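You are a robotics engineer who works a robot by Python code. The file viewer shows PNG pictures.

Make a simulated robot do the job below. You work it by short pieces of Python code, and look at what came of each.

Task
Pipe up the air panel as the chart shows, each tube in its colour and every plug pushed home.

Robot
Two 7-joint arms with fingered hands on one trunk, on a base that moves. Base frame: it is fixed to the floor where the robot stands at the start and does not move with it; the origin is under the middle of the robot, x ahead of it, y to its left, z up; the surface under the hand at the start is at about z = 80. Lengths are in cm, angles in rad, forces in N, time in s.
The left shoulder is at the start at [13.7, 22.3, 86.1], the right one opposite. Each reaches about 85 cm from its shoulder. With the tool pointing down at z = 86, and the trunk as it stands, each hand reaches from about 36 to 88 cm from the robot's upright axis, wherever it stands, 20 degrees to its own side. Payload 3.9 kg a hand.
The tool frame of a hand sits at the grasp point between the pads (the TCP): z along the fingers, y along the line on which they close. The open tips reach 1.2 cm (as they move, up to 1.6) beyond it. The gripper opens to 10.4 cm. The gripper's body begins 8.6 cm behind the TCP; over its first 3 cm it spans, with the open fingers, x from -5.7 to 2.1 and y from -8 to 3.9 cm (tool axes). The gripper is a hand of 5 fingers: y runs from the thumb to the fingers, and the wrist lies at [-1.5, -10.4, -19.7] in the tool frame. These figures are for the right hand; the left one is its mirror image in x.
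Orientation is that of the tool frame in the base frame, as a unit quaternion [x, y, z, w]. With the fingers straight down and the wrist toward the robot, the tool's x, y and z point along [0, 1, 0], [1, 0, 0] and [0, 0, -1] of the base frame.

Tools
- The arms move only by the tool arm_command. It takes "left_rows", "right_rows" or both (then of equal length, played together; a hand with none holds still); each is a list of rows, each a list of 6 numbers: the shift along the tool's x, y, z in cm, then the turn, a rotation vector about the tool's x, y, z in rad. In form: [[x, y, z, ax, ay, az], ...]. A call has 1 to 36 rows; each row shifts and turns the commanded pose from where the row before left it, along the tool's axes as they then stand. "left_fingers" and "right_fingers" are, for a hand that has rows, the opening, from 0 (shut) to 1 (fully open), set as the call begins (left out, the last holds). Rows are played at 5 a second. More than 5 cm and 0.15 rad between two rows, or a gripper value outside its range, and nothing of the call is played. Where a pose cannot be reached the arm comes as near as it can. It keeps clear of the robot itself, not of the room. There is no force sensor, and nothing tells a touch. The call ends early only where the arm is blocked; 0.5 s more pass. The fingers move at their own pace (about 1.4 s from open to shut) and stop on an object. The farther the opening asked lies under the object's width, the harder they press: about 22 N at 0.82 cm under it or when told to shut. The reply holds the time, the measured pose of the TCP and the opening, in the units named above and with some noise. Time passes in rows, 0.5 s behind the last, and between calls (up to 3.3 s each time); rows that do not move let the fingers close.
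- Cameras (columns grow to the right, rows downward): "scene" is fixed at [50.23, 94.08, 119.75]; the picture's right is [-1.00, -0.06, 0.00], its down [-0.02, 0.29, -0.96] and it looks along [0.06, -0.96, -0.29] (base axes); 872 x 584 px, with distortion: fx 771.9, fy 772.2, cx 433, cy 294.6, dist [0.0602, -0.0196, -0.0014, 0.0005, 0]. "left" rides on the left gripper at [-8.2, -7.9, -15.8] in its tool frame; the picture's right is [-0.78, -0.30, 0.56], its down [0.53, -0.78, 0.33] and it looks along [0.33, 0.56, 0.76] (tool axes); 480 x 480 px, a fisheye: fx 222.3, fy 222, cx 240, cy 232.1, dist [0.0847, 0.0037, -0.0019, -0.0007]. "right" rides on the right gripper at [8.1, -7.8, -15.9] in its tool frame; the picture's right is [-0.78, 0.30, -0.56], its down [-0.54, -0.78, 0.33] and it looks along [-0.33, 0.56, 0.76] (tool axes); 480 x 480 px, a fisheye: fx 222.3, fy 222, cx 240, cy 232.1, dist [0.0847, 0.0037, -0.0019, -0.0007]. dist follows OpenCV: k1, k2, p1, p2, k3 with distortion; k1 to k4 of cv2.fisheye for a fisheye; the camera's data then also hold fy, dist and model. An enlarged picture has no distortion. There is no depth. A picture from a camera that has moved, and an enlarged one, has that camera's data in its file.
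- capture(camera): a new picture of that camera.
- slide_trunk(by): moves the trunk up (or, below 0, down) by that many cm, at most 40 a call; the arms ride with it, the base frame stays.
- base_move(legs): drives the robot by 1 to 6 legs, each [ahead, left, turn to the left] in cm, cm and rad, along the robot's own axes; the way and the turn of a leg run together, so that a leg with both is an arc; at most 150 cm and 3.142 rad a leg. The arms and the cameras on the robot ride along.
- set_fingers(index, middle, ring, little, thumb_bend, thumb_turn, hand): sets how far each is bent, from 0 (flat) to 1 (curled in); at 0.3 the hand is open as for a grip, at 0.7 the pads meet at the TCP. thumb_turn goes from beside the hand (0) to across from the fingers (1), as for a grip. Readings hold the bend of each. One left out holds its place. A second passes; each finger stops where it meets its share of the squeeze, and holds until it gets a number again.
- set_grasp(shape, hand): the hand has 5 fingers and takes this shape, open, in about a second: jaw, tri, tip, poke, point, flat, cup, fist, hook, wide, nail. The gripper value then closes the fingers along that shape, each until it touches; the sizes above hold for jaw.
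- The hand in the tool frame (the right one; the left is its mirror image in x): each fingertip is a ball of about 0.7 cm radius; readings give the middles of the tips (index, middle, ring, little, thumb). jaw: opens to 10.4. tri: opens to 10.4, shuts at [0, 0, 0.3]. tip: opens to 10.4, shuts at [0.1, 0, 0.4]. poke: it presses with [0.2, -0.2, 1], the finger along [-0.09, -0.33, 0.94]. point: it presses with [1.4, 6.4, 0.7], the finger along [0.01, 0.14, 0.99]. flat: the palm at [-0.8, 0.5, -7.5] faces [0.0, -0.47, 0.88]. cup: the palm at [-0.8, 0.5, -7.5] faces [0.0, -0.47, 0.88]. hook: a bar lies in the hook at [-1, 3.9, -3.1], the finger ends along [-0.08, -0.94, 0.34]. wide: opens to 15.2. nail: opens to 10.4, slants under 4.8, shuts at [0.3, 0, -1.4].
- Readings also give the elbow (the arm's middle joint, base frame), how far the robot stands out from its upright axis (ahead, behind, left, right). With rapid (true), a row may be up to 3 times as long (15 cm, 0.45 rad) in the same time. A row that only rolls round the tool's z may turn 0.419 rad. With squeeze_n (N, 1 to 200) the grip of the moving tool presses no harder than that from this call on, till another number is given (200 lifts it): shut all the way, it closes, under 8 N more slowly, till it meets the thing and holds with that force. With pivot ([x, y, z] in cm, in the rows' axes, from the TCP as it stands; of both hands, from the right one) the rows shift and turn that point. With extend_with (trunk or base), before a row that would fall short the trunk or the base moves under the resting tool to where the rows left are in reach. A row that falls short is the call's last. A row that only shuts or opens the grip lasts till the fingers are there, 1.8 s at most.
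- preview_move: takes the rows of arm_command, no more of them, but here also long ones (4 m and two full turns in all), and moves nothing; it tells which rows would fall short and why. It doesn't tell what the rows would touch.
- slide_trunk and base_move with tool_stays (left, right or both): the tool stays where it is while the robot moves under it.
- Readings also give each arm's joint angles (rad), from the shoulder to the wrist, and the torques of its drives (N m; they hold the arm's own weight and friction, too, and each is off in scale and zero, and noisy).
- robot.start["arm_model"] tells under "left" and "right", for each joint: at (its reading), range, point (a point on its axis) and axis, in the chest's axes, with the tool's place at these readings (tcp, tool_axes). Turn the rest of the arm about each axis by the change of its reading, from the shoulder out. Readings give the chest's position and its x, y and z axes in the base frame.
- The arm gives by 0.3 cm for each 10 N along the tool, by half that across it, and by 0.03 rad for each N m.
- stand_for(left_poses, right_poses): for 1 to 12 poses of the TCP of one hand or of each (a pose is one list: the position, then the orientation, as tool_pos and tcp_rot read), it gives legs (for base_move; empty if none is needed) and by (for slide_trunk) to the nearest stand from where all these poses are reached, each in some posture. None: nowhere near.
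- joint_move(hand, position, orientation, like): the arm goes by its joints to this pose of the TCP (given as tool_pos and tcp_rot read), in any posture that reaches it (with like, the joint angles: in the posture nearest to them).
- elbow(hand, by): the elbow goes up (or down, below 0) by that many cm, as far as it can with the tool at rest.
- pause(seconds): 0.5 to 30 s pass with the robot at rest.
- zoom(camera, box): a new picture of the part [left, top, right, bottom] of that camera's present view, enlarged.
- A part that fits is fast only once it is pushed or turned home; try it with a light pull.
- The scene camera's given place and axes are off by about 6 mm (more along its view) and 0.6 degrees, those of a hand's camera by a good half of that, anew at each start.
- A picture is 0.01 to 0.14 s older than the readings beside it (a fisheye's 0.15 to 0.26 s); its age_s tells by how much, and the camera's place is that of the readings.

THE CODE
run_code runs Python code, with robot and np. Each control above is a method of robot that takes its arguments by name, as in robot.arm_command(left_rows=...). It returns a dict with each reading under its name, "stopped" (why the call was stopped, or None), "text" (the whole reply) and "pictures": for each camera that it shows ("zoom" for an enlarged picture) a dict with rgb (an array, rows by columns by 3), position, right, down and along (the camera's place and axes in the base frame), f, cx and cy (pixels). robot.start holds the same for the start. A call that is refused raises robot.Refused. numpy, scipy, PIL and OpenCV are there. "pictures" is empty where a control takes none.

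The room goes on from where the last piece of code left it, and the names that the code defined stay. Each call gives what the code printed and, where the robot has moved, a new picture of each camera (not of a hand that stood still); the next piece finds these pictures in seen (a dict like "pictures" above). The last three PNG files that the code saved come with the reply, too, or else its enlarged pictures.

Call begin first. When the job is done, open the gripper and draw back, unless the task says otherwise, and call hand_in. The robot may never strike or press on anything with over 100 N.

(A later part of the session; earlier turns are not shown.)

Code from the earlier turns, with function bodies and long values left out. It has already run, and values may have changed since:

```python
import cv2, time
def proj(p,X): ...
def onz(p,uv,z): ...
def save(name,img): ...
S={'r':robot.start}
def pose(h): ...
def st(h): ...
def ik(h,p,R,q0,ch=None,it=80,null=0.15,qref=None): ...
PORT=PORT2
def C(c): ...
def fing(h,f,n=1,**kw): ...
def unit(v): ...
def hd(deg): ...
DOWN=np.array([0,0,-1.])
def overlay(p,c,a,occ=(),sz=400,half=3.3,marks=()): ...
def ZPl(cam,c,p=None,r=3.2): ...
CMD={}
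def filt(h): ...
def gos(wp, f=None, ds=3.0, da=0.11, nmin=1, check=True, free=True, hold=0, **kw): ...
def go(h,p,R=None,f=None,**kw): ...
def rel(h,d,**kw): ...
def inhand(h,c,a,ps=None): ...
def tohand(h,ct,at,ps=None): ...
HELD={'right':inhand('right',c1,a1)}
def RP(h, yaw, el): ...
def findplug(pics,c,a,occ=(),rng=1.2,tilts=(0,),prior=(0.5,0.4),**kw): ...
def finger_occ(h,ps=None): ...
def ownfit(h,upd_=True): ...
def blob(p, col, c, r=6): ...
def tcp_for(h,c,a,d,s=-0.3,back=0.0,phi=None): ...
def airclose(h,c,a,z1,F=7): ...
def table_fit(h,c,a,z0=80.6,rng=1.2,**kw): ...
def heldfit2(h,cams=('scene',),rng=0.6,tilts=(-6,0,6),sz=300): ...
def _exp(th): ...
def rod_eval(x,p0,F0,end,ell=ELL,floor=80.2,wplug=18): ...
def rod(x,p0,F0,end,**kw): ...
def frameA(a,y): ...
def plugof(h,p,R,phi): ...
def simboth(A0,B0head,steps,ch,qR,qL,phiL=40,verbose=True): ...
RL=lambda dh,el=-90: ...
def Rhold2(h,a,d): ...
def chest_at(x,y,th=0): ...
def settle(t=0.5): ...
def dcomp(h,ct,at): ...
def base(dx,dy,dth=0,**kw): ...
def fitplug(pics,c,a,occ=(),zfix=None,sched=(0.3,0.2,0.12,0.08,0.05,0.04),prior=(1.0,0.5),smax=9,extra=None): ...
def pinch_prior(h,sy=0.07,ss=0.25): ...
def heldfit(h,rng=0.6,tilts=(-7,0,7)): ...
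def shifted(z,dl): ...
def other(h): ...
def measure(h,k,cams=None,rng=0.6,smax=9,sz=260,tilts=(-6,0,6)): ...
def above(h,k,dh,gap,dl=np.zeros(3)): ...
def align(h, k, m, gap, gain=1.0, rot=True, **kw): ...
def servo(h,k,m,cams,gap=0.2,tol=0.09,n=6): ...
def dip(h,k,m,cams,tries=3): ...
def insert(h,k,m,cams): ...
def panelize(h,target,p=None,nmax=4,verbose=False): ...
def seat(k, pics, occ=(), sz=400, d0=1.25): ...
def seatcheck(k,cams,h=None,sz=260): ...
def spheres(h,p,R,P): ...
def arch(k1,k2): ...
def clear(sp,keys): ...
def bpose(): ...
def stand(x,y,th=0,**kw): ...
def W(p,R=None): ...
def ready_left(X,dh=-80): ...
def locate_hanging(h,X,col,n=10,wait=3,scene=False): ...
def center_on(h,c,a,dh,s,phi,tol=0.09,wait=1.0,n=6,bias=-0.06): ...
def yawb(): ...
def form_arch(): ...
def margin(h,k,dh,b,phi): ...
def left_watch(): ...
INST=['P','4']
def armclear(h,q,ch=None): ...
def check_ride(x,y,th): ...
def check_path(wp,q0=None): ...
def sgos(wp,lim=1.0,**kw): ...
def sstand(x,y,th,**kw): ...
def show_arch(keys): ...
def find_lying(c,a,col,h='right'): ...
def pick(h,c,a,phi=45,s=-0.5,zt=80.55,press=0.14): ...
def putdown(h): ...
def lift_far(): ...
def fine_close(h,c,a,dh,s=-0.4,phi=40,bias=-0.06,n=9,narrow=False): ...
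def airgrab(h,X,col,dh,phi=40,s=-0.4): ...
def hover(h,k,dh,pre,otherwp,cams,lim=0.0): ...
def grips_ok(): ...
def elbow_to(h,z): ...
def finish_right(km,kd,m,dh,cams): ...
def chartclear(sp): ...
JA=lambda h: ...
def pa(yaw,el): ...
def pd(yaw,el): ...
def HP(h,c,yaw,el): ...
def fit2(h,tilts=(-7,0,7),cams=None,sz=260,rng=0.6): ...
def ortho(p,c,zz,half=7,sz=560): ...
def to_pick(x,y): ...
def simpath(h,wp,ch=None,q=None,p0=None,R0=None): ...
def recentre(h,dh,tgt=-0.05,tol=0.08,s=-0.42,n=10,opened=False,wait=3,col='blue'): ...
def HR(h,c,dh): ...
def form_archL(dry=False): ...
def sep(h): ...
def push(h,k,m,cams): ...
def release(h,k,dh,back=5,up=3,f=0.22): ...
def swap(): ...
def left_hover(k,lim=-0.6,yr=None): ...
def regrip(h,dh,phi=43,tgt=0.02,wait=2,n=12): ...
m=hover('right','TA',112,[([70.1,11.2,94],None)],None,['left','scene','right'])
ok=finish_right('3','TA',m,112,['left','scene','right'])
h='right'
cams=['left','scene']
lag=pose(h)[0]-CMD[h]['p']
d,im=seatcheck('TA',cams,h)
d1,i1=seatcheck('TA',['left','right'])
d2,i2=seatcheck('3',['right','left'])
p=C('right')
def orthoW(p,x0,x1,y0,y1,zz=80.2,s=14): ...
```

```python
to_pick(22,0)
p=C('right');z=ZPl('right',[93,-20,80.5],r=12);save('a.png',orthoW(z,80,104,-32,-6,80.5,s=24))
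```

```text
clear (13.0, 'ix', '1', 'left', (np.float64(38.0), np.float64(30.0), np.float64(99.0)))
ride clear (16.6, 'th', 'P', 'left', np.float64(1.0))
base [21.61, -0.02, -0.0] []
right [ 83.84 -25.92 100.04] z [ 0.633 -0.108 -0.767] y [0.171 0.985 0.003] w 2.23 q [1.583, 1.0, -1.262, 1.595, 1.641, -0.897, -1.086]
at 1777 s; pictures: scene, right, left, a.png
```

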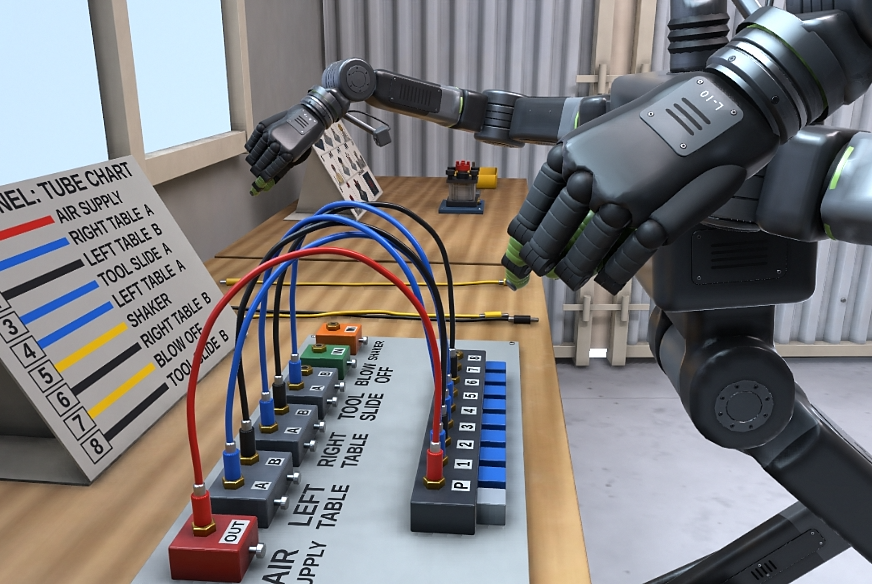

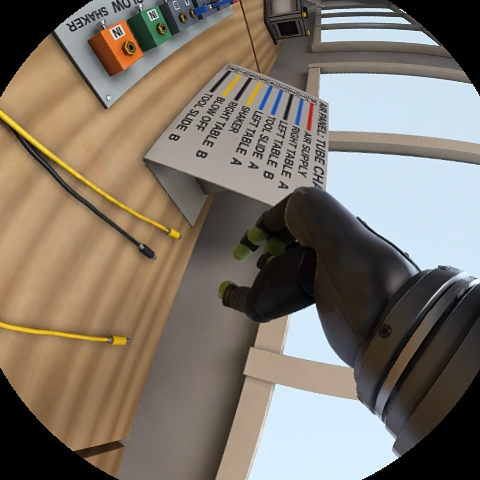

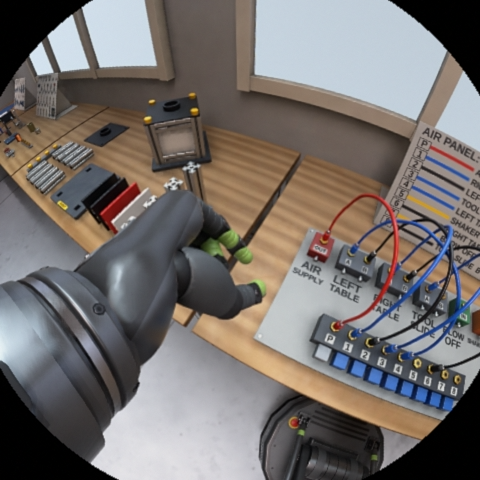

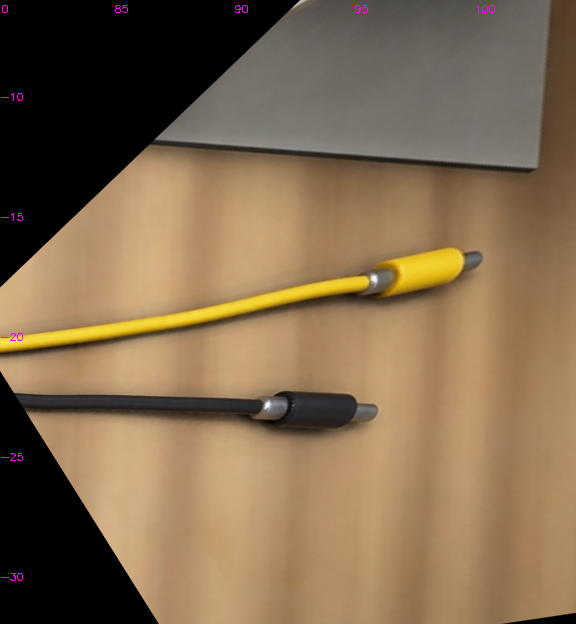

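```python
c=np.array([97.5,-17.3,80.58]);a=hd(12)
for b in [bpose(),(24,3,0),(24,6,0),(23,0,0.15),(24,0,0.2)]:
    for cc,aa in ((c,a),(np.array([96.5,-30.5,80.58]),hd(-5))):
        p,R=tcp_for('right',cc,aa,DOWN,s=-0.5,phi=45);q,err,mg,P=ik('right',p,R,JA('right'),chest_at(*b),null=0.05);sp=spheres('right',p,R,P)
        print(b,q.round(2),round(err,2),round(mg,2),chartclear(sp),clear(sp,INST))
```

```text
[21.61 -0.02 -0.  ] [ 1.34  0.23 -0.84  0.29  1.82 -1.06 -2.4 ] 0.0 0.26 (3.5, 'palm') (34.1, 'elbow', '6')
[21.61 -0.02 -0.  ] [ 1.21  0.55 -0.89  0.68  1.8  -0.87 -2.08] 0.0 0.64 (14.2, 'ix') (39.9, 'up', '6')
(24, 3, 0) [ 1.23  0.42 -0.87  0.64  1.82 -1.03 -2.25] 0.0 0.6 (3.5, 'palm') (34.2, 'up', '6')
(24, 3, 0) [ 1.15  0.67 -0.88  0.81  1.83 -0.87 -2.06] 0.0 0.77 (14.2, 'ix') (38.1, 'up', '6')
(24, 6, 0) [ 1.25  0.43 -0.83  0.55  1.84 -1.09 -2.33] 0.0 0.52 (3.5, 'palm') (31.6, 'up', '6')
(24, 6, 0) [ 1.17  0.66 -0.82  0.69  1.85 -0.94 -2.17] 0.0 0.66 (14.2, 'ix') (35.2, 'up', '6')
(23, 0, 0.15) [ 1.13  0.65 -0.89  0.89  1.85 -0.93 -2.09] 0.0 0.86 (3.5, 'palm') (34.5, 'ix', '3')
(23, 0, 0.15) [ 1.05  0.9  -0.91  1.04  1.88 -0.74 -1.92] 0.0 0.99 (14.2, 'ix') (41.1, 'up', '6')
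(24, 0, 0.2) [ 1.07  0.78 -0.89  1.04  1.87 -0.87 -2.03] 0.0 0.97 (3.5, 'palm') (34.5, 'ix', '3')
(24, 0, 0.2) [ 0.98  1.03 -0.92  1.15  1.93 -0.68 -1.89] 0.0 0.94 (14.2, 'ix') (41.5, 'up', '6')
at 1777 s; pictures: none, as the robot has not moved
```

```python
sstand(23,-1,0.13);elbow_to('right',108)
c,a=find_lying(c,a,'yellow');assert np.linalg.norm(c[:2]-[97.5,-17.3])<1.2
print(pick('right',c,a,press=0.2))
```

```text
ride clear (16.7, 'th', 'P', 'left', np.float64(0.0))
base [23.38, -0.84, 0.131] []
right elbow [52.36, -46.39, 109.35] [1.583, 1.0, -1.262, 1.595, 1.641, -0.897, -1.086]
clear (32.4, 'ix', '3', 'right', (np.float64(89.0), np.float64(-18.0), np.float64(98.0)))
[ 97.135 -17.27   80.582] [ 0.977  0.212 -0.002] [(130, 0.89)]
hover [ 96.955 -17.495  80.769] [ 0.978  0.208 -0.   ] [(127, 0.94)]
down [-0.01  -0.128  0.258] [-0.045  0.118  1.004] [(112, 0.85)] {'off': 0.36, 's': -0.46, 'phi': 46.6, 'sep': 3.97}
right 1790.7 [0.06 0.13 0.73] [-0.71 -0.01  0.7 ] [(87, 0.9)] {'off': 0.23, 's': -0.21, 'phi': 45.2, 'sep': 2.22}
{'off': 0.23, 's': -0.21, 'phi': 45.2, 'sep': 2.22}
at 1791 s; pictures: scene, right, left, a.png
```

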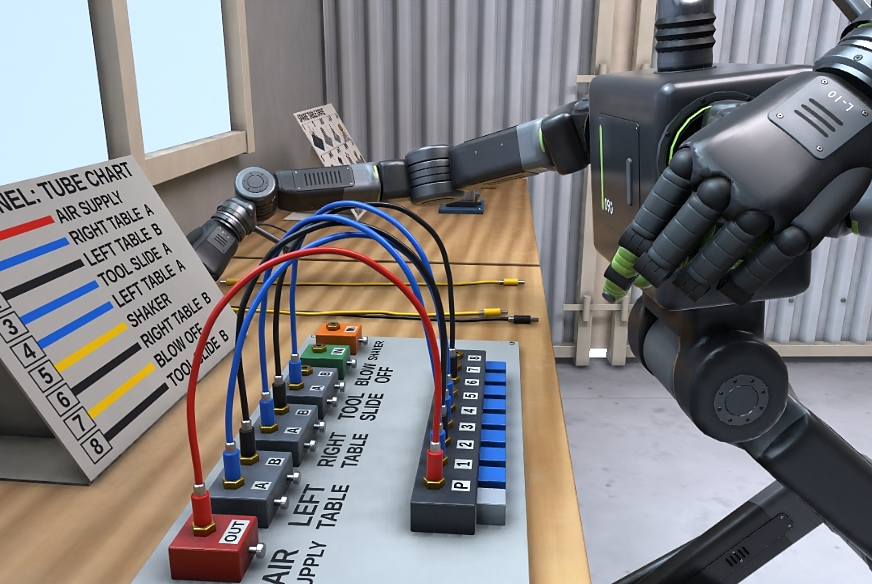

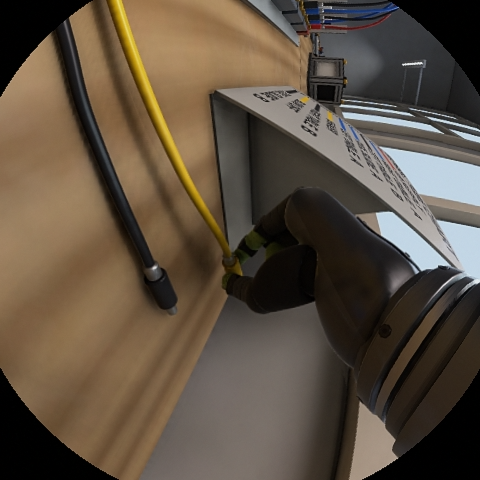

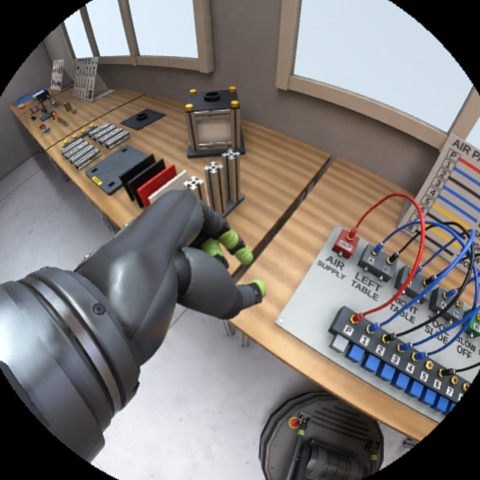

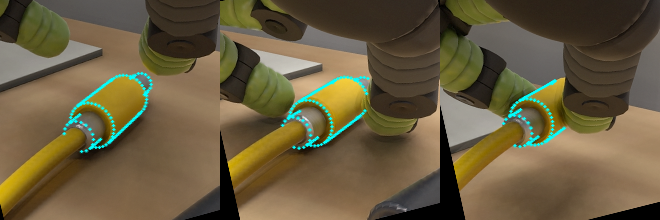

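```python
h='right'
gos({h:[HP(h,[96,-21,90],5,10),HP(h,[95.5,-32,91],-10,10),HP(h,[96.3,-31.5,84],-8,2)]},ds=1.2,da=0.06,hold=1)
cc,aa=tohand(h,*HELD[h]);print(cc,sep(h))
go(h,*HP(h,[96.3,-31,80.9],-6,0),ds=0.6,hold=1,free=False);fing(h,0.23,2);del HELD[h];rel(h,[-2,0,8],ds=1.5)
go(h,[83,-25,102],RP(h,-10,-15),ds=2.5,hold=1);settle()
p=C('right');save('a.png',orthoW(p,40,104,-48,-8,80.3,s=13))
```

```text
[ 96.235 -31.624  84.135] 2.2199999999999998
at 1804 s; pictures: scene, right, a.png
```

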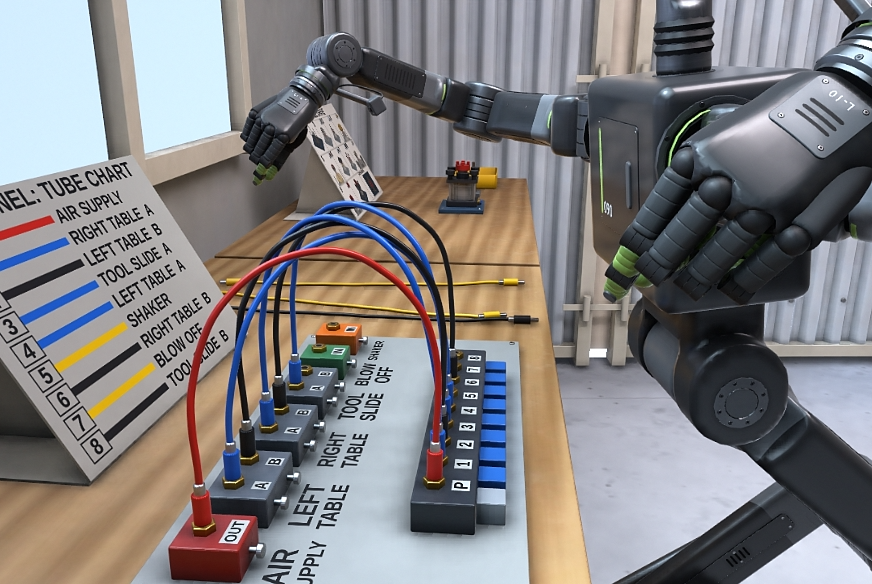

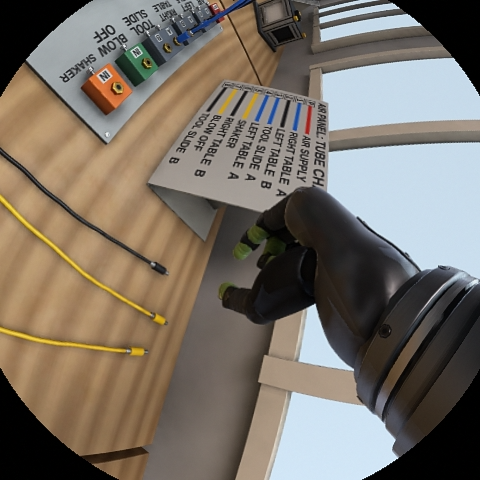

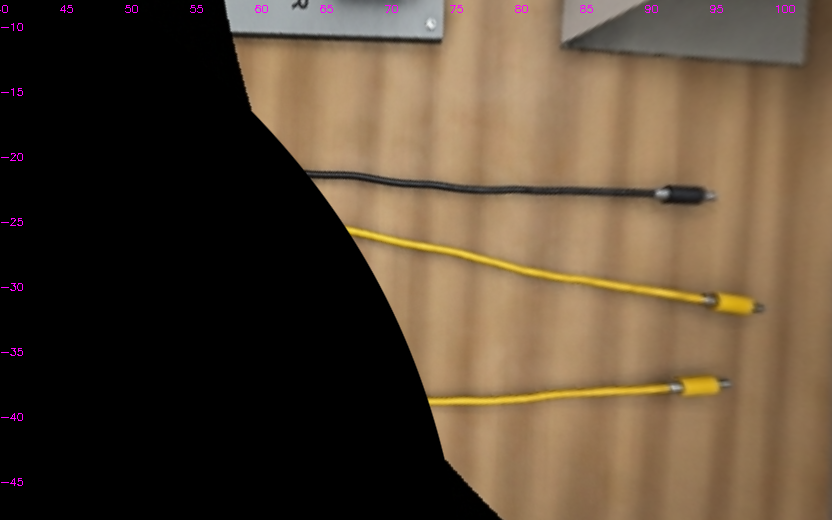

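```python
sstand(20.5,-1,0)
c,a=find_lying([92.7,-23,80.58],hd(-2),'black');assert np.linalg.norm(c[:2]-[92.7,-23])<1.3
print(pick('right',c,a,press=0.25))
```

```text
ride clear (16.9, 'ix', 'P', 'left', np.float64(1.0))
base [20.5, -0.86, -0.001] []
clear (35.1, 'ix', '3', 'right', (np.float64(89.0), np.float64(-23.0), np.float64(88.0)))
[ 92.456 -23.182  80.579] [ 0.999 -0.037 -0.014] [(133, 0.94)]
hover [ 92.458 -23.136  80.804] [ 0.999 -0.033 -0.014] [(128, 0.95)]
down [ 0.082 -0.049 -0.029] [-0.148 -0.121  0.774] [(106, 0.92)] {'off': 0.11, 's': -0.39, 'phi': 44.7, 'sep': 3.91}
right 1818.4 [-0.11  0.05  0.85] [-0.71 -0.    0.71] [(84, 0.85)] {'off': 0.19, 's': -0.41, 'phi': 45.0, 'sep': 2.23}
{'off': 0.19, 's': -0.41, 'phi': 45.0, 'sep': 2.23}
at 1818 s; pictures: scene, right, left, a.png
```

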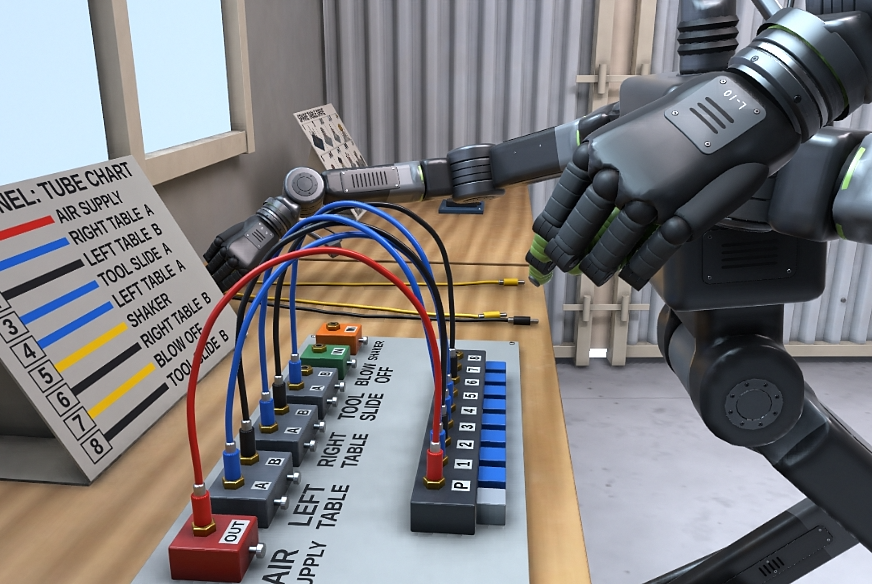

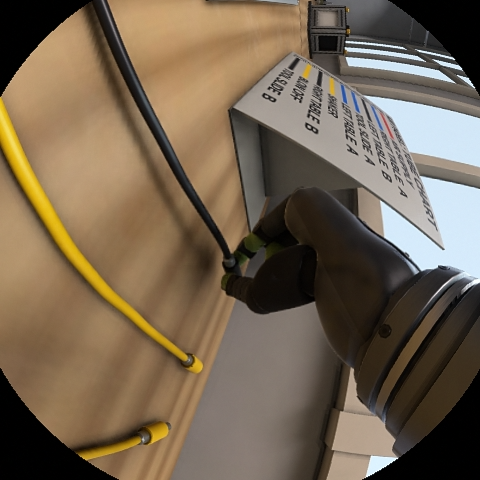

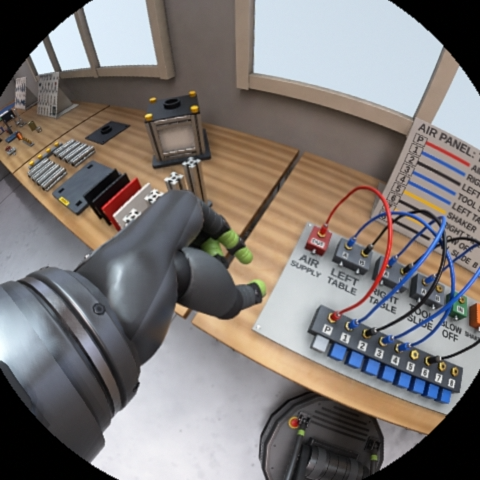

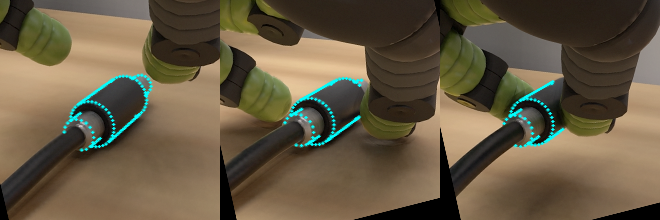

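```python
c,a=putdown('right');print(pick('right',c,a,press=0.4),S['r']['right_fingertips'])
```

```text
hover [ 92.548 -22.823  80.581] [ 1.    -0.002 -0.017] [(128, 0.92)]
down [ 0.05  -0.092  0.162] [-0.19   0.112  0.801] [(115, 0.85)] {'off': 0.1, 's': -0.44, 'phi': 44.6, 'sep': 3.97}
right 1830.6 [-0.13  0.1   0.96] [-0.7   0.03  0.71] [(75, 0.83)] {'off': 0.25, 's': -0.51, 'phi': 44.3, 'sep': 2.29}
{'off': 0.25, 's': -0.51, 'phi': 44.3, 'sep': 2.29} [[0.07, 1.25, 0.35], [-0.83, -0.2, -6.04], [-2.5, -0.41, -6.59], [-3.71, -0.49, -7.16], [0.11, -1.04, 0.18]]
at 1831 s; pictures: scene, right, a.png
```

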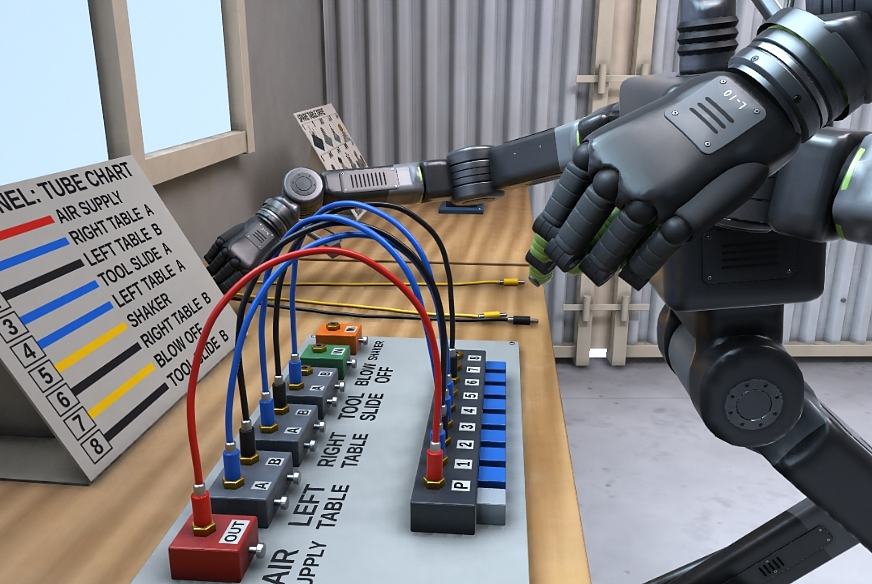

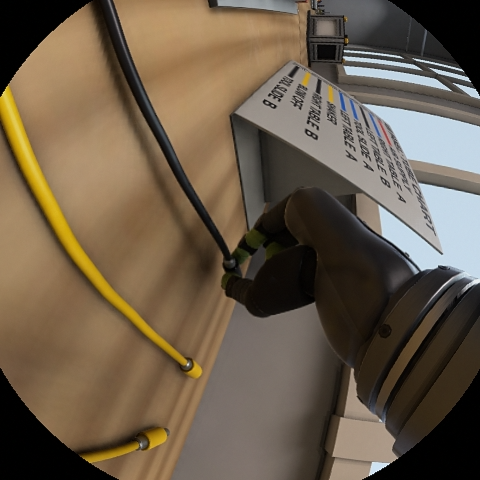

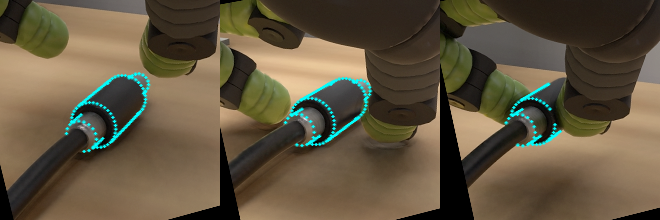

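```python
def pick2(h,c,a,phi=45,s=-0.45,press=0.15,yb=0.17):
    ims=[]
    p,R=tcp_for(h,c,a,DOWN,s=s,back=0.1,phi=phi);go(h,p+R[:,1]*yb,R,f=0.23,ds=0.4,hold=1,free=False);settle()
    z=ZPl(h,c);occ=finger_occ(h);c2,a2,ql=findplug([z],c,a,occ,rng=0.5,prior=(0.1,0.1));t=inhand(h,c2,a2);print('down',t[0],ql,dcomp(h,*t));ims.append(overlay(z,c2,a2,occ,sz=220)['rgb'])
    e=tcp_for(h,c2,a,DOWN,s=s,back=-press,phi=phi)[0]+R[:,1]*yb-pose(h)[0];assert np.linalg.norm(e)<0.8
    rel(h,e*[0.6,0.6,1],ds=0.3,hold=2,free=False);HELD[h]=inhand(h,c2,a2);print(dcomp(h,*HELD[h]))
    fing(h,0,2,squeeze_n=6);ims.append(heldfit(h)[0]);fing(h,0,2,squeeze_n=200);ims.append(heldfit(h)[0])
    rel(h,[0,0,2.5],ds=0.6,hold=1);settle();ims.append(heldfit(h)[0])
    save('a.png',np.hstack(ims));return dcomp(h,*HELD[h])
c,a=putdown('right');print(pick2('right',c,a),S['r']['right_fingertips'])
```

```text
down [ 0.199 -0.152  1.095] [(85, 0.91)] {'off': 0.58, 's': -0.37, 'phi': 44.8, 'sep': 3.37}
{'off': 0.31, 's': -0.32, 'phi': 44.2, 'sep': 3.32}
right 1838.0 [-0.18  0.06  0.79] [-0.69  0.01  0.72] [(87, 0.9)] {'off': 0.08, 's': -0.43, 'phi': 43.7, 'sep': 2.5}
right 1839.2 [-0.24  0.15  0.87] [-0.7  -0.05  0.71] [(81, 0.91)] {'off': 0.11, 's': -0.51, 'phi': 44.7, 'sep': 2.25}
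right 1841.5 [-0.14  0.03  1.11] [-0.7   0.01  0.71] [(85, 0.86)] {'off': 0.34, 's': -0.63, 'phi': 44.5, 'sep': 2.37}
{'off': 0.34, 's': -0.63, 'phi': 44.5, 'sep': 2.37} [[0.08, 1.22, 0.5], [-0.78, -0.19, -5.94], [-2.55, -0.37, -6.61], [-3.63, -0.44, -7.12], [-0.03, -1.15, 0.31]]
at 1842 s; pictures: scene, right, a.png
```

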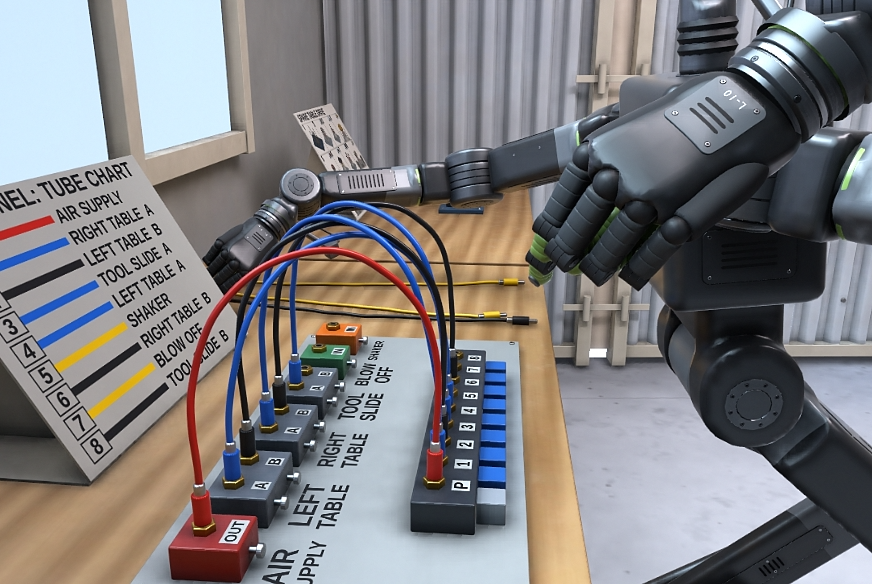

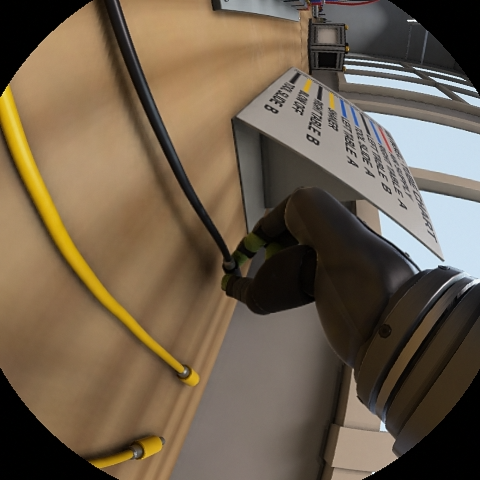

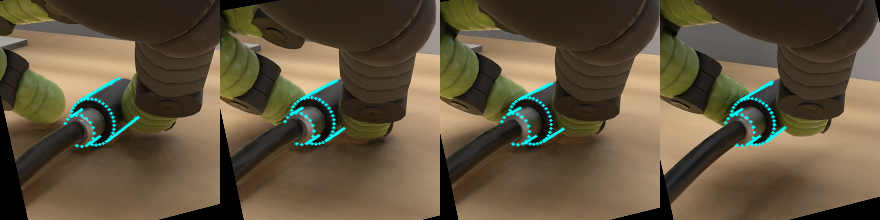

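```python
h='right'
def tips(h):
    ft=np.array(S['r'][h+'_fingertips']);return ft[0].tolist(),ft[4].tolist()
c,a=putdown(h);rel(h,[0,0,2],ds=1,hold=1);elbow_to(h,108);fing(h,0.3,2);fing(h,0.23,2);settle();print('open',tips(h))
z=ZPl(h,c,r=4);c,a,ql=findplug([z],c,a,finger_occ(h),rng=0.8,tilts=(-8,0,8),prior=(0.3,0.1));print(c,a,ql);a=unit([a[0],a[1],0]);c=onz(z,proj(z,c),(c[2]+80.55)/2)
p,R=tcp_for(h,c,a,DOWN,s=-0.45,back=0.35,phi=45);go(h,p,R,ds=0.4,hold=2);settle();ims=[]
for i in range(4):
    z=ZPl(h,c);c,a2,ql=findplug([z],c,a,finger_occ(h),rng=0.4,prior=(0.1,0.1));t=inhand(h,c,a2);d=dcomp(h,*t);print(pose(h)[0],(pose(h)[0]-CMD[h]['p']).round(2),c.round(2),t[0].round(2),d,ql,tips(h));ims.append(overlay(z,c,a2,finger_occ(h),sz=220)['rgb'])
    if d['off']<0.08: break
    rel(h,[0,0,-0.15],ds=0.15,hold=2,free=False);settle()
save('a.png',np.hstack(ims))
```

```text
right elbow [52.06, -40.7, 107.52] [1.607, 0.625, -1.925, 1.0, 2.705, -0.496, -2.225]
open ([-0.03, 1.86, 0.29], [-0.09, -2.0, 0.35])
[ 92.822 -22.136  80.736] [ 1.     0.02  -0.012] [(110, 0.88)]
[ 92.4  -21.92  81.08] [ 0.06  0.03 -0.21] [ 93.01 -22.06  80.59] [-0.08 -0.16  0.77] {'off': 0.16, 's': -0.34, 'phi': 45.4, 'sep': 3.86} [(105, 0.74)] ([-0.03, 1.86, 0.29], [-0.09, -2.0, 0.35])
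[ 92.17 -21.87  81.06] [-0.17  0.08 -0.08] [ 92.91 -21.91  80.6 ] [-0.19 -0.06  0.85] {'off': 0.13, 's': -0.48, 'phi': 45.2, 'sep': 3.36} [(95, 0.79)] ([0.01, 1.58, 0.38], [0.01, -1.78, 0.34])
[ 92.39 -21.98  81.01] [ 0.05 -0.03  0.02] [ 92.9 -22.   80.5] [ 0.   -0.03  0.72] {'off': 0.18, 's': -0.25, 'phi': 44.9, 'sep': 4.14} [(121, 0.84)] ([0.08, 2.03, 0.37], [-0.1, -2.11, 0.28])
[ 92.35 -21.81  81.13] [0.01 0.14 0.29] [ 92.85 -21.89  80.51] [ 0.09 -0.09  0.79] {'off': 0.29, 's': -0.23, 'phi': 45.4, 'sep': 3.74} [(93, 0.75)] ([0.01, 1.84, 0.33], [0.02, -1.9, 0.34])
at 1859 s; pictures: scene, right, a.png
```

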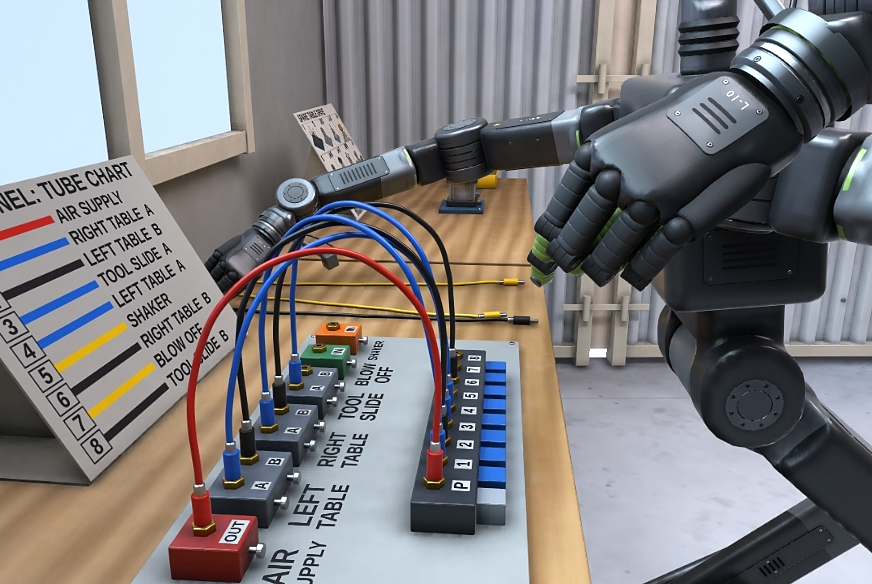

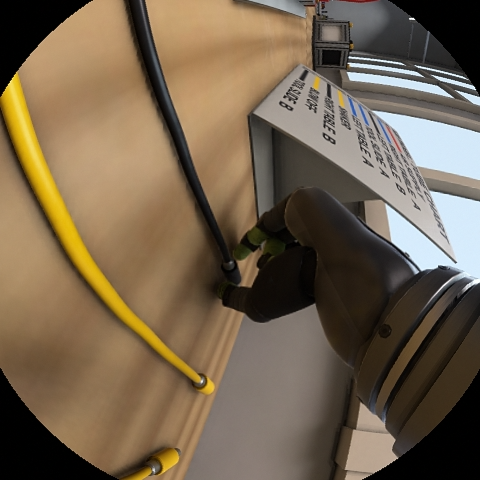

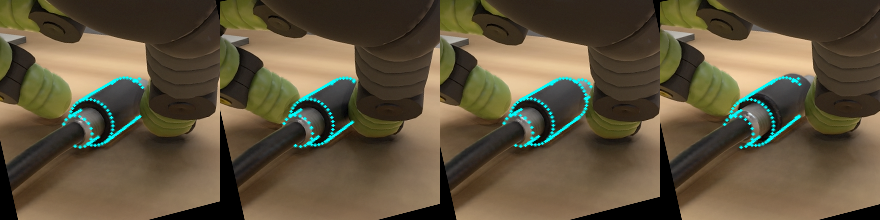

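```python
rel(h,[0,0,0.12],ds=0.15,hold=1,free=False);HELD[h]=inhand(h,c,a)
fing(h,0,2,squeeze_n=6);ims=[heldfit(h)[0]];print(tips(h));fing(h,0,2,squeeze_n=200);ims.append(heldfit(h)[0]);print(tips(h))
rel(h,[0,0,2.5],ds=0.6,hold=1);settle();ims.append(heldfit(h)[0]);print(tips(h));save('a.png',np.hstack(ims))
```

```text
right 1860.4 [0.02 0.03 0.81] [-0.7   0.03  0.72] [(90, 0.84)] {'off': 0.25, 's': -0.3, 'phi': 44.2, 'sep': 2.69}
([-0.03, 1.38, 0.44], [0.02, -1.31, 0.28])
right 1861.3 [0.05 0.04 0.75] [-0.71 -0.03  0.7 ] [(86, 0.87)] {'off': 0.24, 's': -0.23, 'phi': 45.5, 'sep': 2.14}
([0.12, 1.09, 0.56], [-0.04, -1.05, 0.19])
right 1863.5 [ 0.04 -0.06  0.77] [-0.71  0.02  0.71] [(84, 0.87)] {'off': 0.24, 's': -0.25, 'phi': 45.0, 'sep': 2.27}
([0.07, 1.07, 0.5], [0.09, -1.2, 0.3])
at 1864 s; pictures: scene, right, a.png
```

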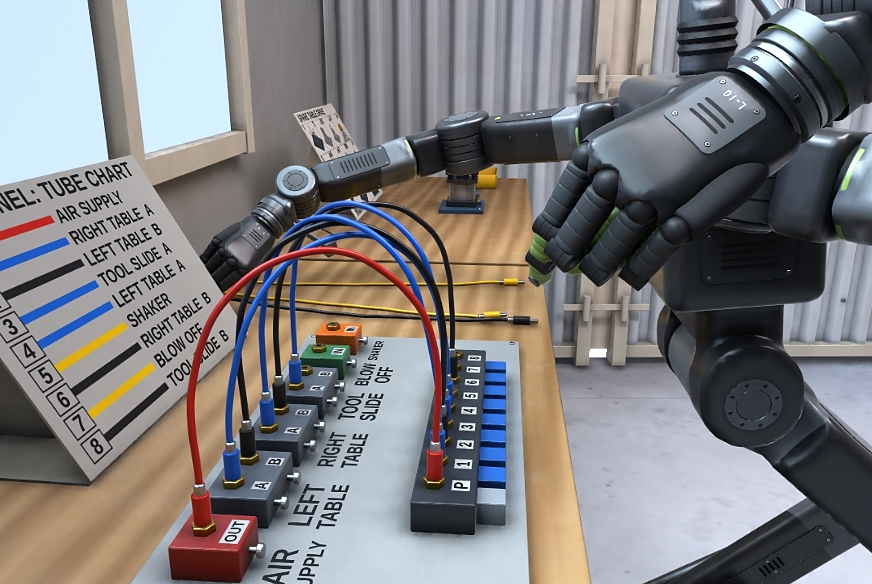

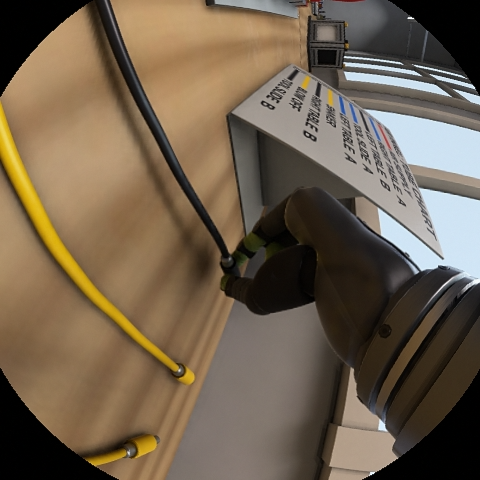

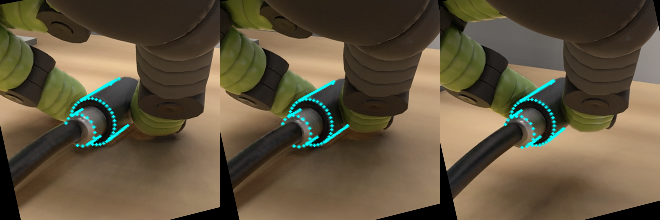

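```python
elbow_to('right',99)
def lift_far2():
    p=CMD['right']['p'].copy();y=p[1];x=p[0]
    gos({'right':[([x-3,y,98],RP('right',0,22)),([x-11,y,113],RP('right',-8,45))]},ds=1.5,da=0.08);st('right')
    stand(9,-25,0,tool_stays='right');assert abs(bpose()[1]+25)<1.5
    gos({'right':[([68.5,y+1,130],RP('right',-18,62)),([65,y+1,138],RP('right',-22,68))]},ds=1.5,da=0.08)
    gos({'right':[([63,y-1,143],RP('right',-25,68)),(W([53.6,-9.7,143]),RP('right',-30,68))]},ds=0.7,hold=1);st('right')
    X=W([52,-8.5,93.4]);p,R=tcp_for('left',X,DOWN,hd(-80),back=12,phi=40)
    sgos({'left':[(W([38,40,106]),None),(W([46,20,100]),R),(p+[0,0,1],R)]},f={'left':0.27},hold=1);st('left');return X
X=lift_far2();settle(8);im,_=heldfit('right');save('b.png',im)
ok=airgrab('left',X,'black',-80);print(ok)
```

```text
right elbow [50.52, -40.39, 99.41] [1.246, 0.599, -1.087, 0.997, 1.789, -0.771, -1.834]
right [ 81.47 -22.14 113.07] z [ 0.99  -0.141  0.001] y [0.141 0.99  0.   ] w 0.6 q [1.152, 0.986, -0.759, 2.025, 0.688, -0.581, -0.885]
base [8.74, -25.03, 0.003] []
right [ 62.2  -34.58 143.17] z [ 0.797 -0.459  0.392] y [0.498 0.867 0.003] w 0.63 q [1.789, 0.304, -0.752, 1.873, 0.182, -1.405, -0.988]
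clear (4.5, 'curl', '6', 'left', (np.float64(51.0), np.float64(4.0), np.float64(103.0)))
left [ 58.53 -21.35  95.11] z [ 0.114 -0.635 -0.764] y [0.985 0.173 0.003] w 2.58 q [1.384, 0.777, -1.248, 2.15, 0.785, -1.138, 1.822]
right 1902.3 [0.27 0.02 0.76] [-0.76 -0.09  0.65] [(78, 0.88)] {'off': 0.4, 's': -0.04, 'phi': 49.3, 'sep': 2.33}
1903.7 [ 61.05 -33.23  92.62] moving 0.05 [(135, 0.96)]
near [ 60.682 -34.147  92.8  ] [(129, 0.92)]
off d,y,z -0.36 0.37 0.12 moving 0.36 [(123, 0.93)]
off d,y,z -0.36 0.39 0.09 moving 0.01 [(123, 0.94)]
off d,y,z 0.64 -0.23 0.09 moving 0.72 [(93, 0.83)]
off d,y,z 0.36 -0.18 -0.14 moving 0.15 [(102, 0.93)]
off d,y,z 1.01 0.1 0.13 moving 0.63 [(53, 0.91)]
NOT closed
False
at 1920 s; pictures: scene, right, left, b.png, a.png
```

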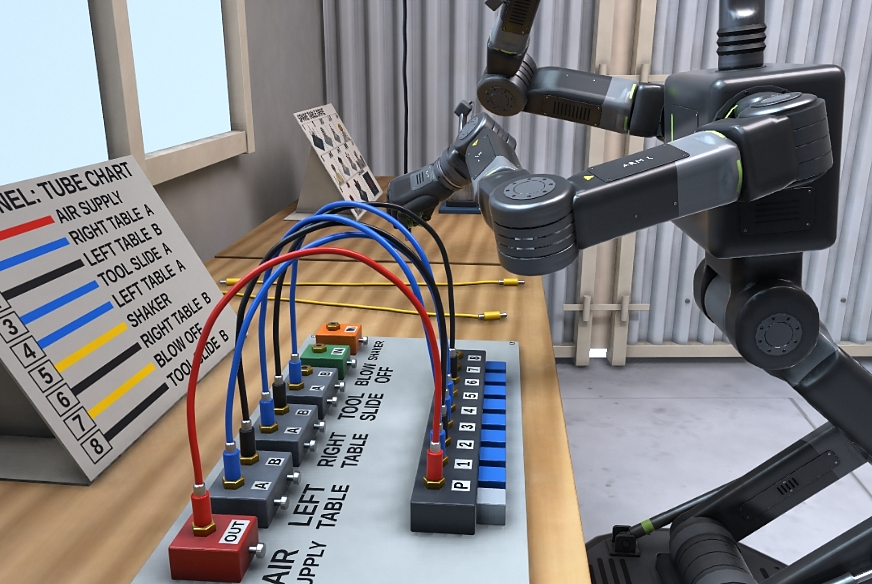

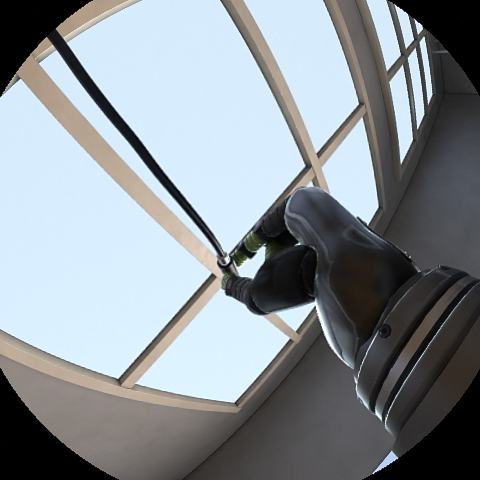

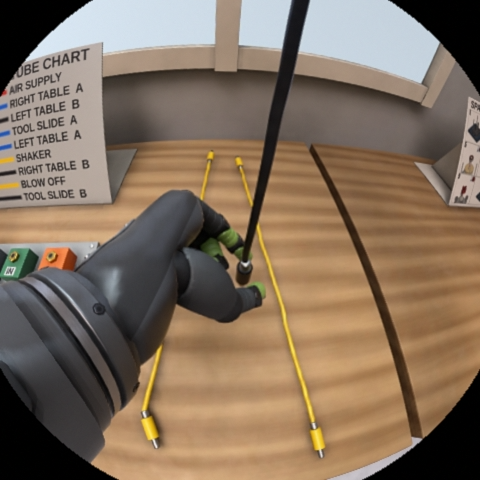

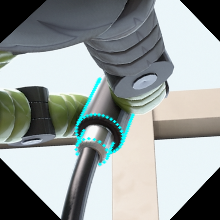

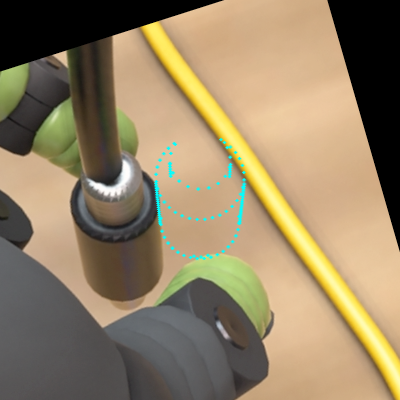

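```python
settle(3);p,R=pose('left');S['hang']=(p+R@np.array([0.45,-0.08,0.6]),DOWN)
d=recentre('left',-80,tgt=-0.02,tol=0.08,n=10,opened=True);print(d,tips('left'));im,_=heldfit('right');save('b.png',im)
```

```text
1925.6 {'off': 0.28, 's': -0.46, 'phi': 38.9, 'sep': 3.68} y 0.50 moving 0.11 [(124, 0.91)]
1927.6 {'off': 0.0, 's': -0.49, 'phi': 38.8, 'sep': 3.68} y -0.06 moving 0.02 [(103, 0.9)]
1929.7 {'off': -0.1, 's': -0.39, 'phi': 38.8, 'sep': 3.68} y 0.06 moving 0.18 [(110, 0.9)]
1931.1 {'off': -0.08, 's': -0.4, 'phi': 38.9, 'sep': 3.68} y 0.07 moving 0.04 [(109, 0.92)]
left 1932.8 [ 0.19 -0.06  0.62] [ 0.62 -0.01  0.78] [(87, 0.91)] {'off': -0.06, 's': -0.3, 'phi': 38.5, 'sep': 2.45}
left 1933.9 [ 0.23 -0.05  0.58] [ 0.63 -0.01  0.78] [(85, 0.93)] {'off': -0.12, 's': -0.3, 'phi': 38.8, 'sep': 2.28}
{'off': -0.12, 's': -0.3, 'phi': 38.8, 'sep': 2.28} ([-0.1, 1.07, 0.45], [0.0, -1.21, 0.19])
right 1933.9 [0.35 0.04 0.91] [-0.76  0.04  0.65] [(85, 0.88)] {'off': 0.56, 's': -0.1, 'phi': 49.4, 'sep': 2.14}
at 1934 s; pictures: scene, left, a.png, b.png
```

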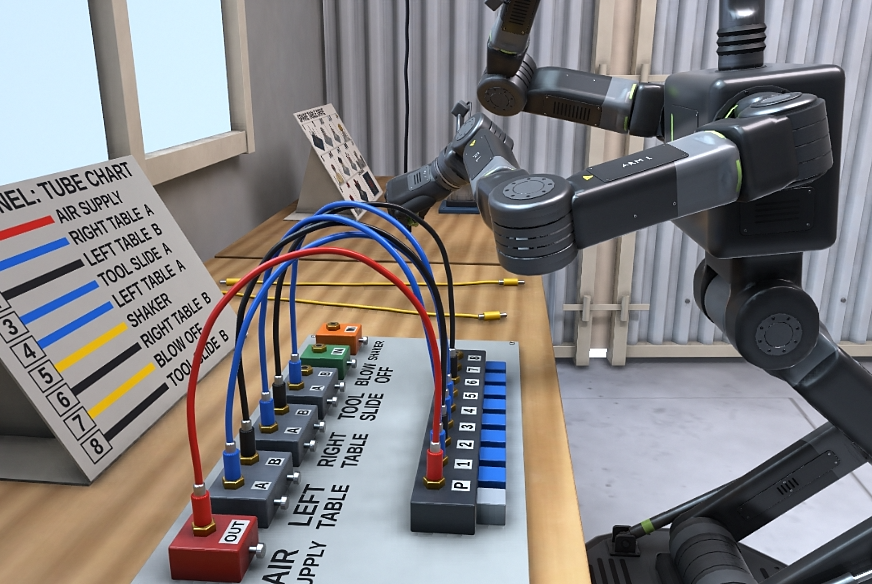

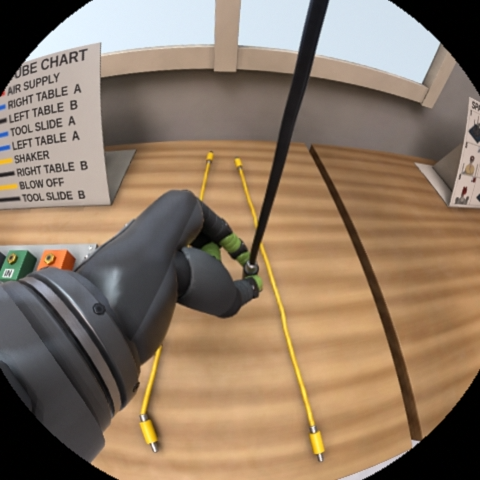

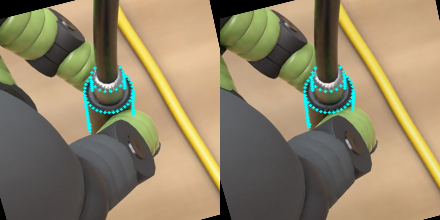

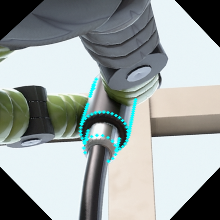

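```python
swap();ims=[heldfit(k)[0] for k in ('left','right')];save('b.png',np.hstack(ims))
```

```text
length 50.41563121812146
right [ 72.83 -34.84 112.95] z [-0.055  0.757 -0.651] y [ 0.998  0.037 -0.042] w 0.0 q [1.381, 0.309, -0.323, 1.293, 1.073, -1.52, 0.812]
left [ 62.81 -14.83 113.09] z [ 0.221 -0.585 -0.78 ] y [0.939 0.345 0.007] w 0.94 q [1.745, 0.764, -1.08, 1.922, 1.157, -1.419, 1.693]
2.2800000000000002 -0.79
right elbow [39.65, -65.85, 112.91] [1.742, 0.654, -1.183, 1.29, 1.703, -1.019, 0.906]
0 2.3 -0.6200000000000001
1 2.3 -0.6200000000000001
2 2.2800000000000002 -1.0699999999999998
right [ 62.01 -17.42  93.4 ] z [ 0.496  0.576 -0.65 ] y [ 0.732 -0.679 -0.043] w 0.0 q [1.524, 0.22, -1.569, 1.89, 0.426, -1.614, 2.71]
left [ 63.09 -16.11 142.47] z [0.274 0.829 0.487] y [ 0.951 -0.309 -0.01 ] w 0.95 q [2.545, 0.066, -1.925, 1.436, 0.508, -1.726, -0.318]
left 1957.8 [ 0.04 -0.05  0.82] [0.65 0.03 0.76] [(76, 0.76)] {'off': 0.19, 's': -0.37, 'phi': 40.4, 'sep': 2.28}
right 1957.8 [ 0.45 -0.12  0.68] [-0.84 -0.13  0.52] [(70, 0.79)] {'off': 0.43, 's': 0.2, 'phi': 58.2, 'sep': -0.97}
at 1959 s; pictures: scene, right, left, b.png
```

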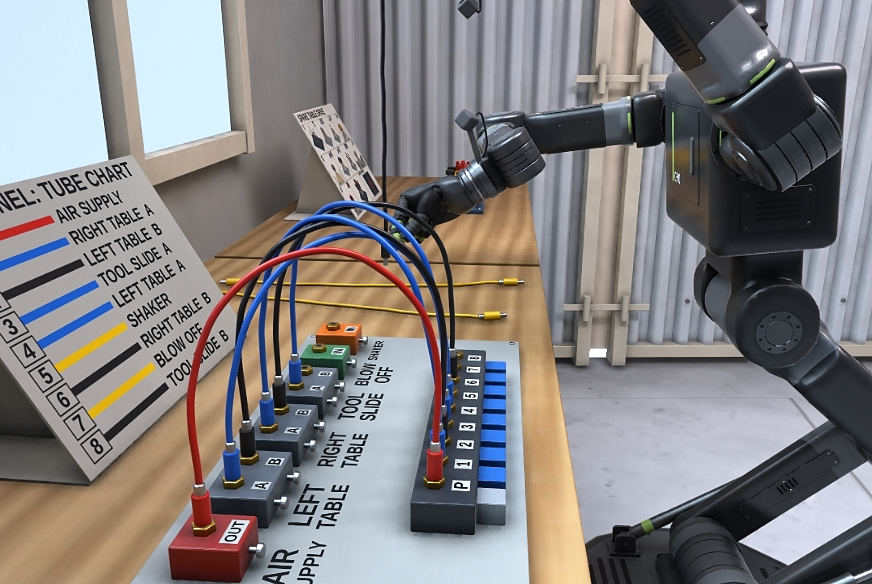

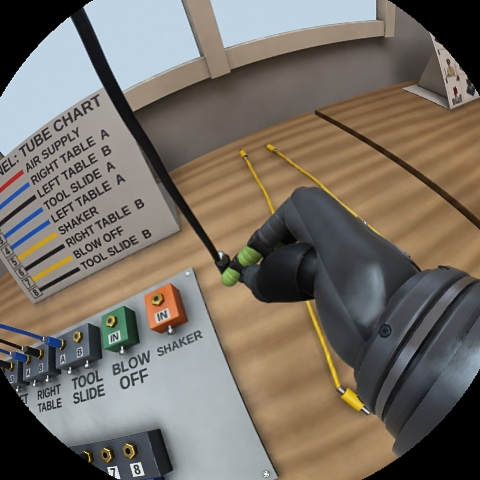

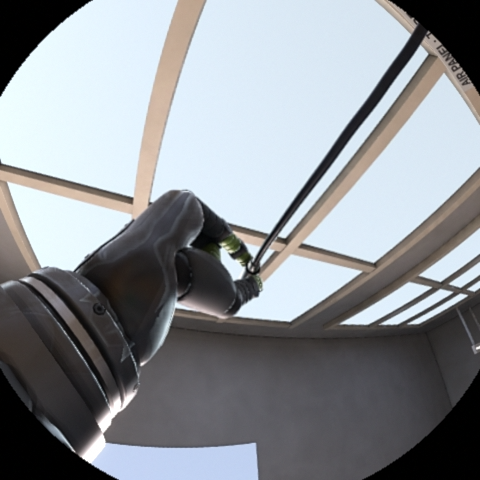

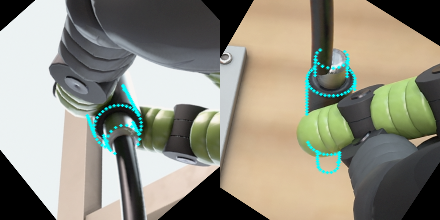

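```python
HELD.pop('right');X=np.array([62.6,-16.3,92.6])
p,R=tcp_for('right',X,DOWN,hd(47),s=-0.4,phi=43,back=6);go('right',p,R,ds=1.2,hold=1);fing('right',0.3,3);settle(6)
c,a,z=locate_hanging('right',X,'black');print(c)
p,R=tcp_for('right',c,DOWN,hd(47),s=-0.4,phi=43,back=2.0);go('right',p,R,ds=1.2,hold=1);settle(1)
z=ZPl('right',c);c,a,ql=findplug([z],c,DOWN,finger_occ('right'),rng=1.0,prior=(0.4,0.1));print(c,ql)
p,R=tcp_for('right',c,DOWN,hd(47),s=-0.4,phi=43,back=0.1);go('right',p,R,ds=0.6,hold=1);S['hang']=(c,a);settle(1)
d=recentre('right',47,tgt=0.0,tol=0.07,n=12,opened=True);print(d,tips('right'))
```

```text
1972.8 [ 63.18 -16.72  92.58] moving 0.00 [(132, 0.96)]
[ 63.178 -16.72   92.585]
[ 62.786 -16.672  92.636] [(126, 0.89)]
1978.7 {'off': 0.18, 's': -0.42, 'phi': 41.5, 'sep': 4.61} y 0.05 moving 0.02 [(123, 0.9)]
1981.6 {'off': 0.22, 's': -0.37, 'phi': 41.4, 'sep': 3.52} y 0.15 moving 0.52 [(105, 0.9)]
1983.0 {'off': 0.22, 's': -0.43, 'phi': 40.9, 'sep': 3.52} y 0.15 moving 0.02 [(106, 0.94)]
1985.2 {'off': 0.18, 's': -0.33, 'phi': 41.5, 'sep': 3.52} y -0.20 moving 0.04 [(95, 0.89)]
1987.3 {'off': -0.06, 's': -0.57, 'phi': 41.6, 'sep': 3.52} y 0.23 moving 0.03 [(106, 0.9)]
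right 1988.8 [-0.31 -0.21  0.62] [-0.67 -0.05  0.74] [(84, 0.83)] {'off': -0.13, 's': -0.4, 'phi': 42.5, 'sep': 2.44}
right 1989.8 [-0.41 -0.08  0.58] [-0.68  0.    0.74] [(81, 0.94)] {'off': -0.23, 's': -0.43, 'phi': 42.6, 'sep': 2.21}
{'off': -0.23, 's': -0.43, 'phi': 42.6, 'sep': 2.21} ([0.11, 0.99, 0.34], [-0.1, -1.22, 0.27])
at 1990 s; pictures: scene, right, a.png
```

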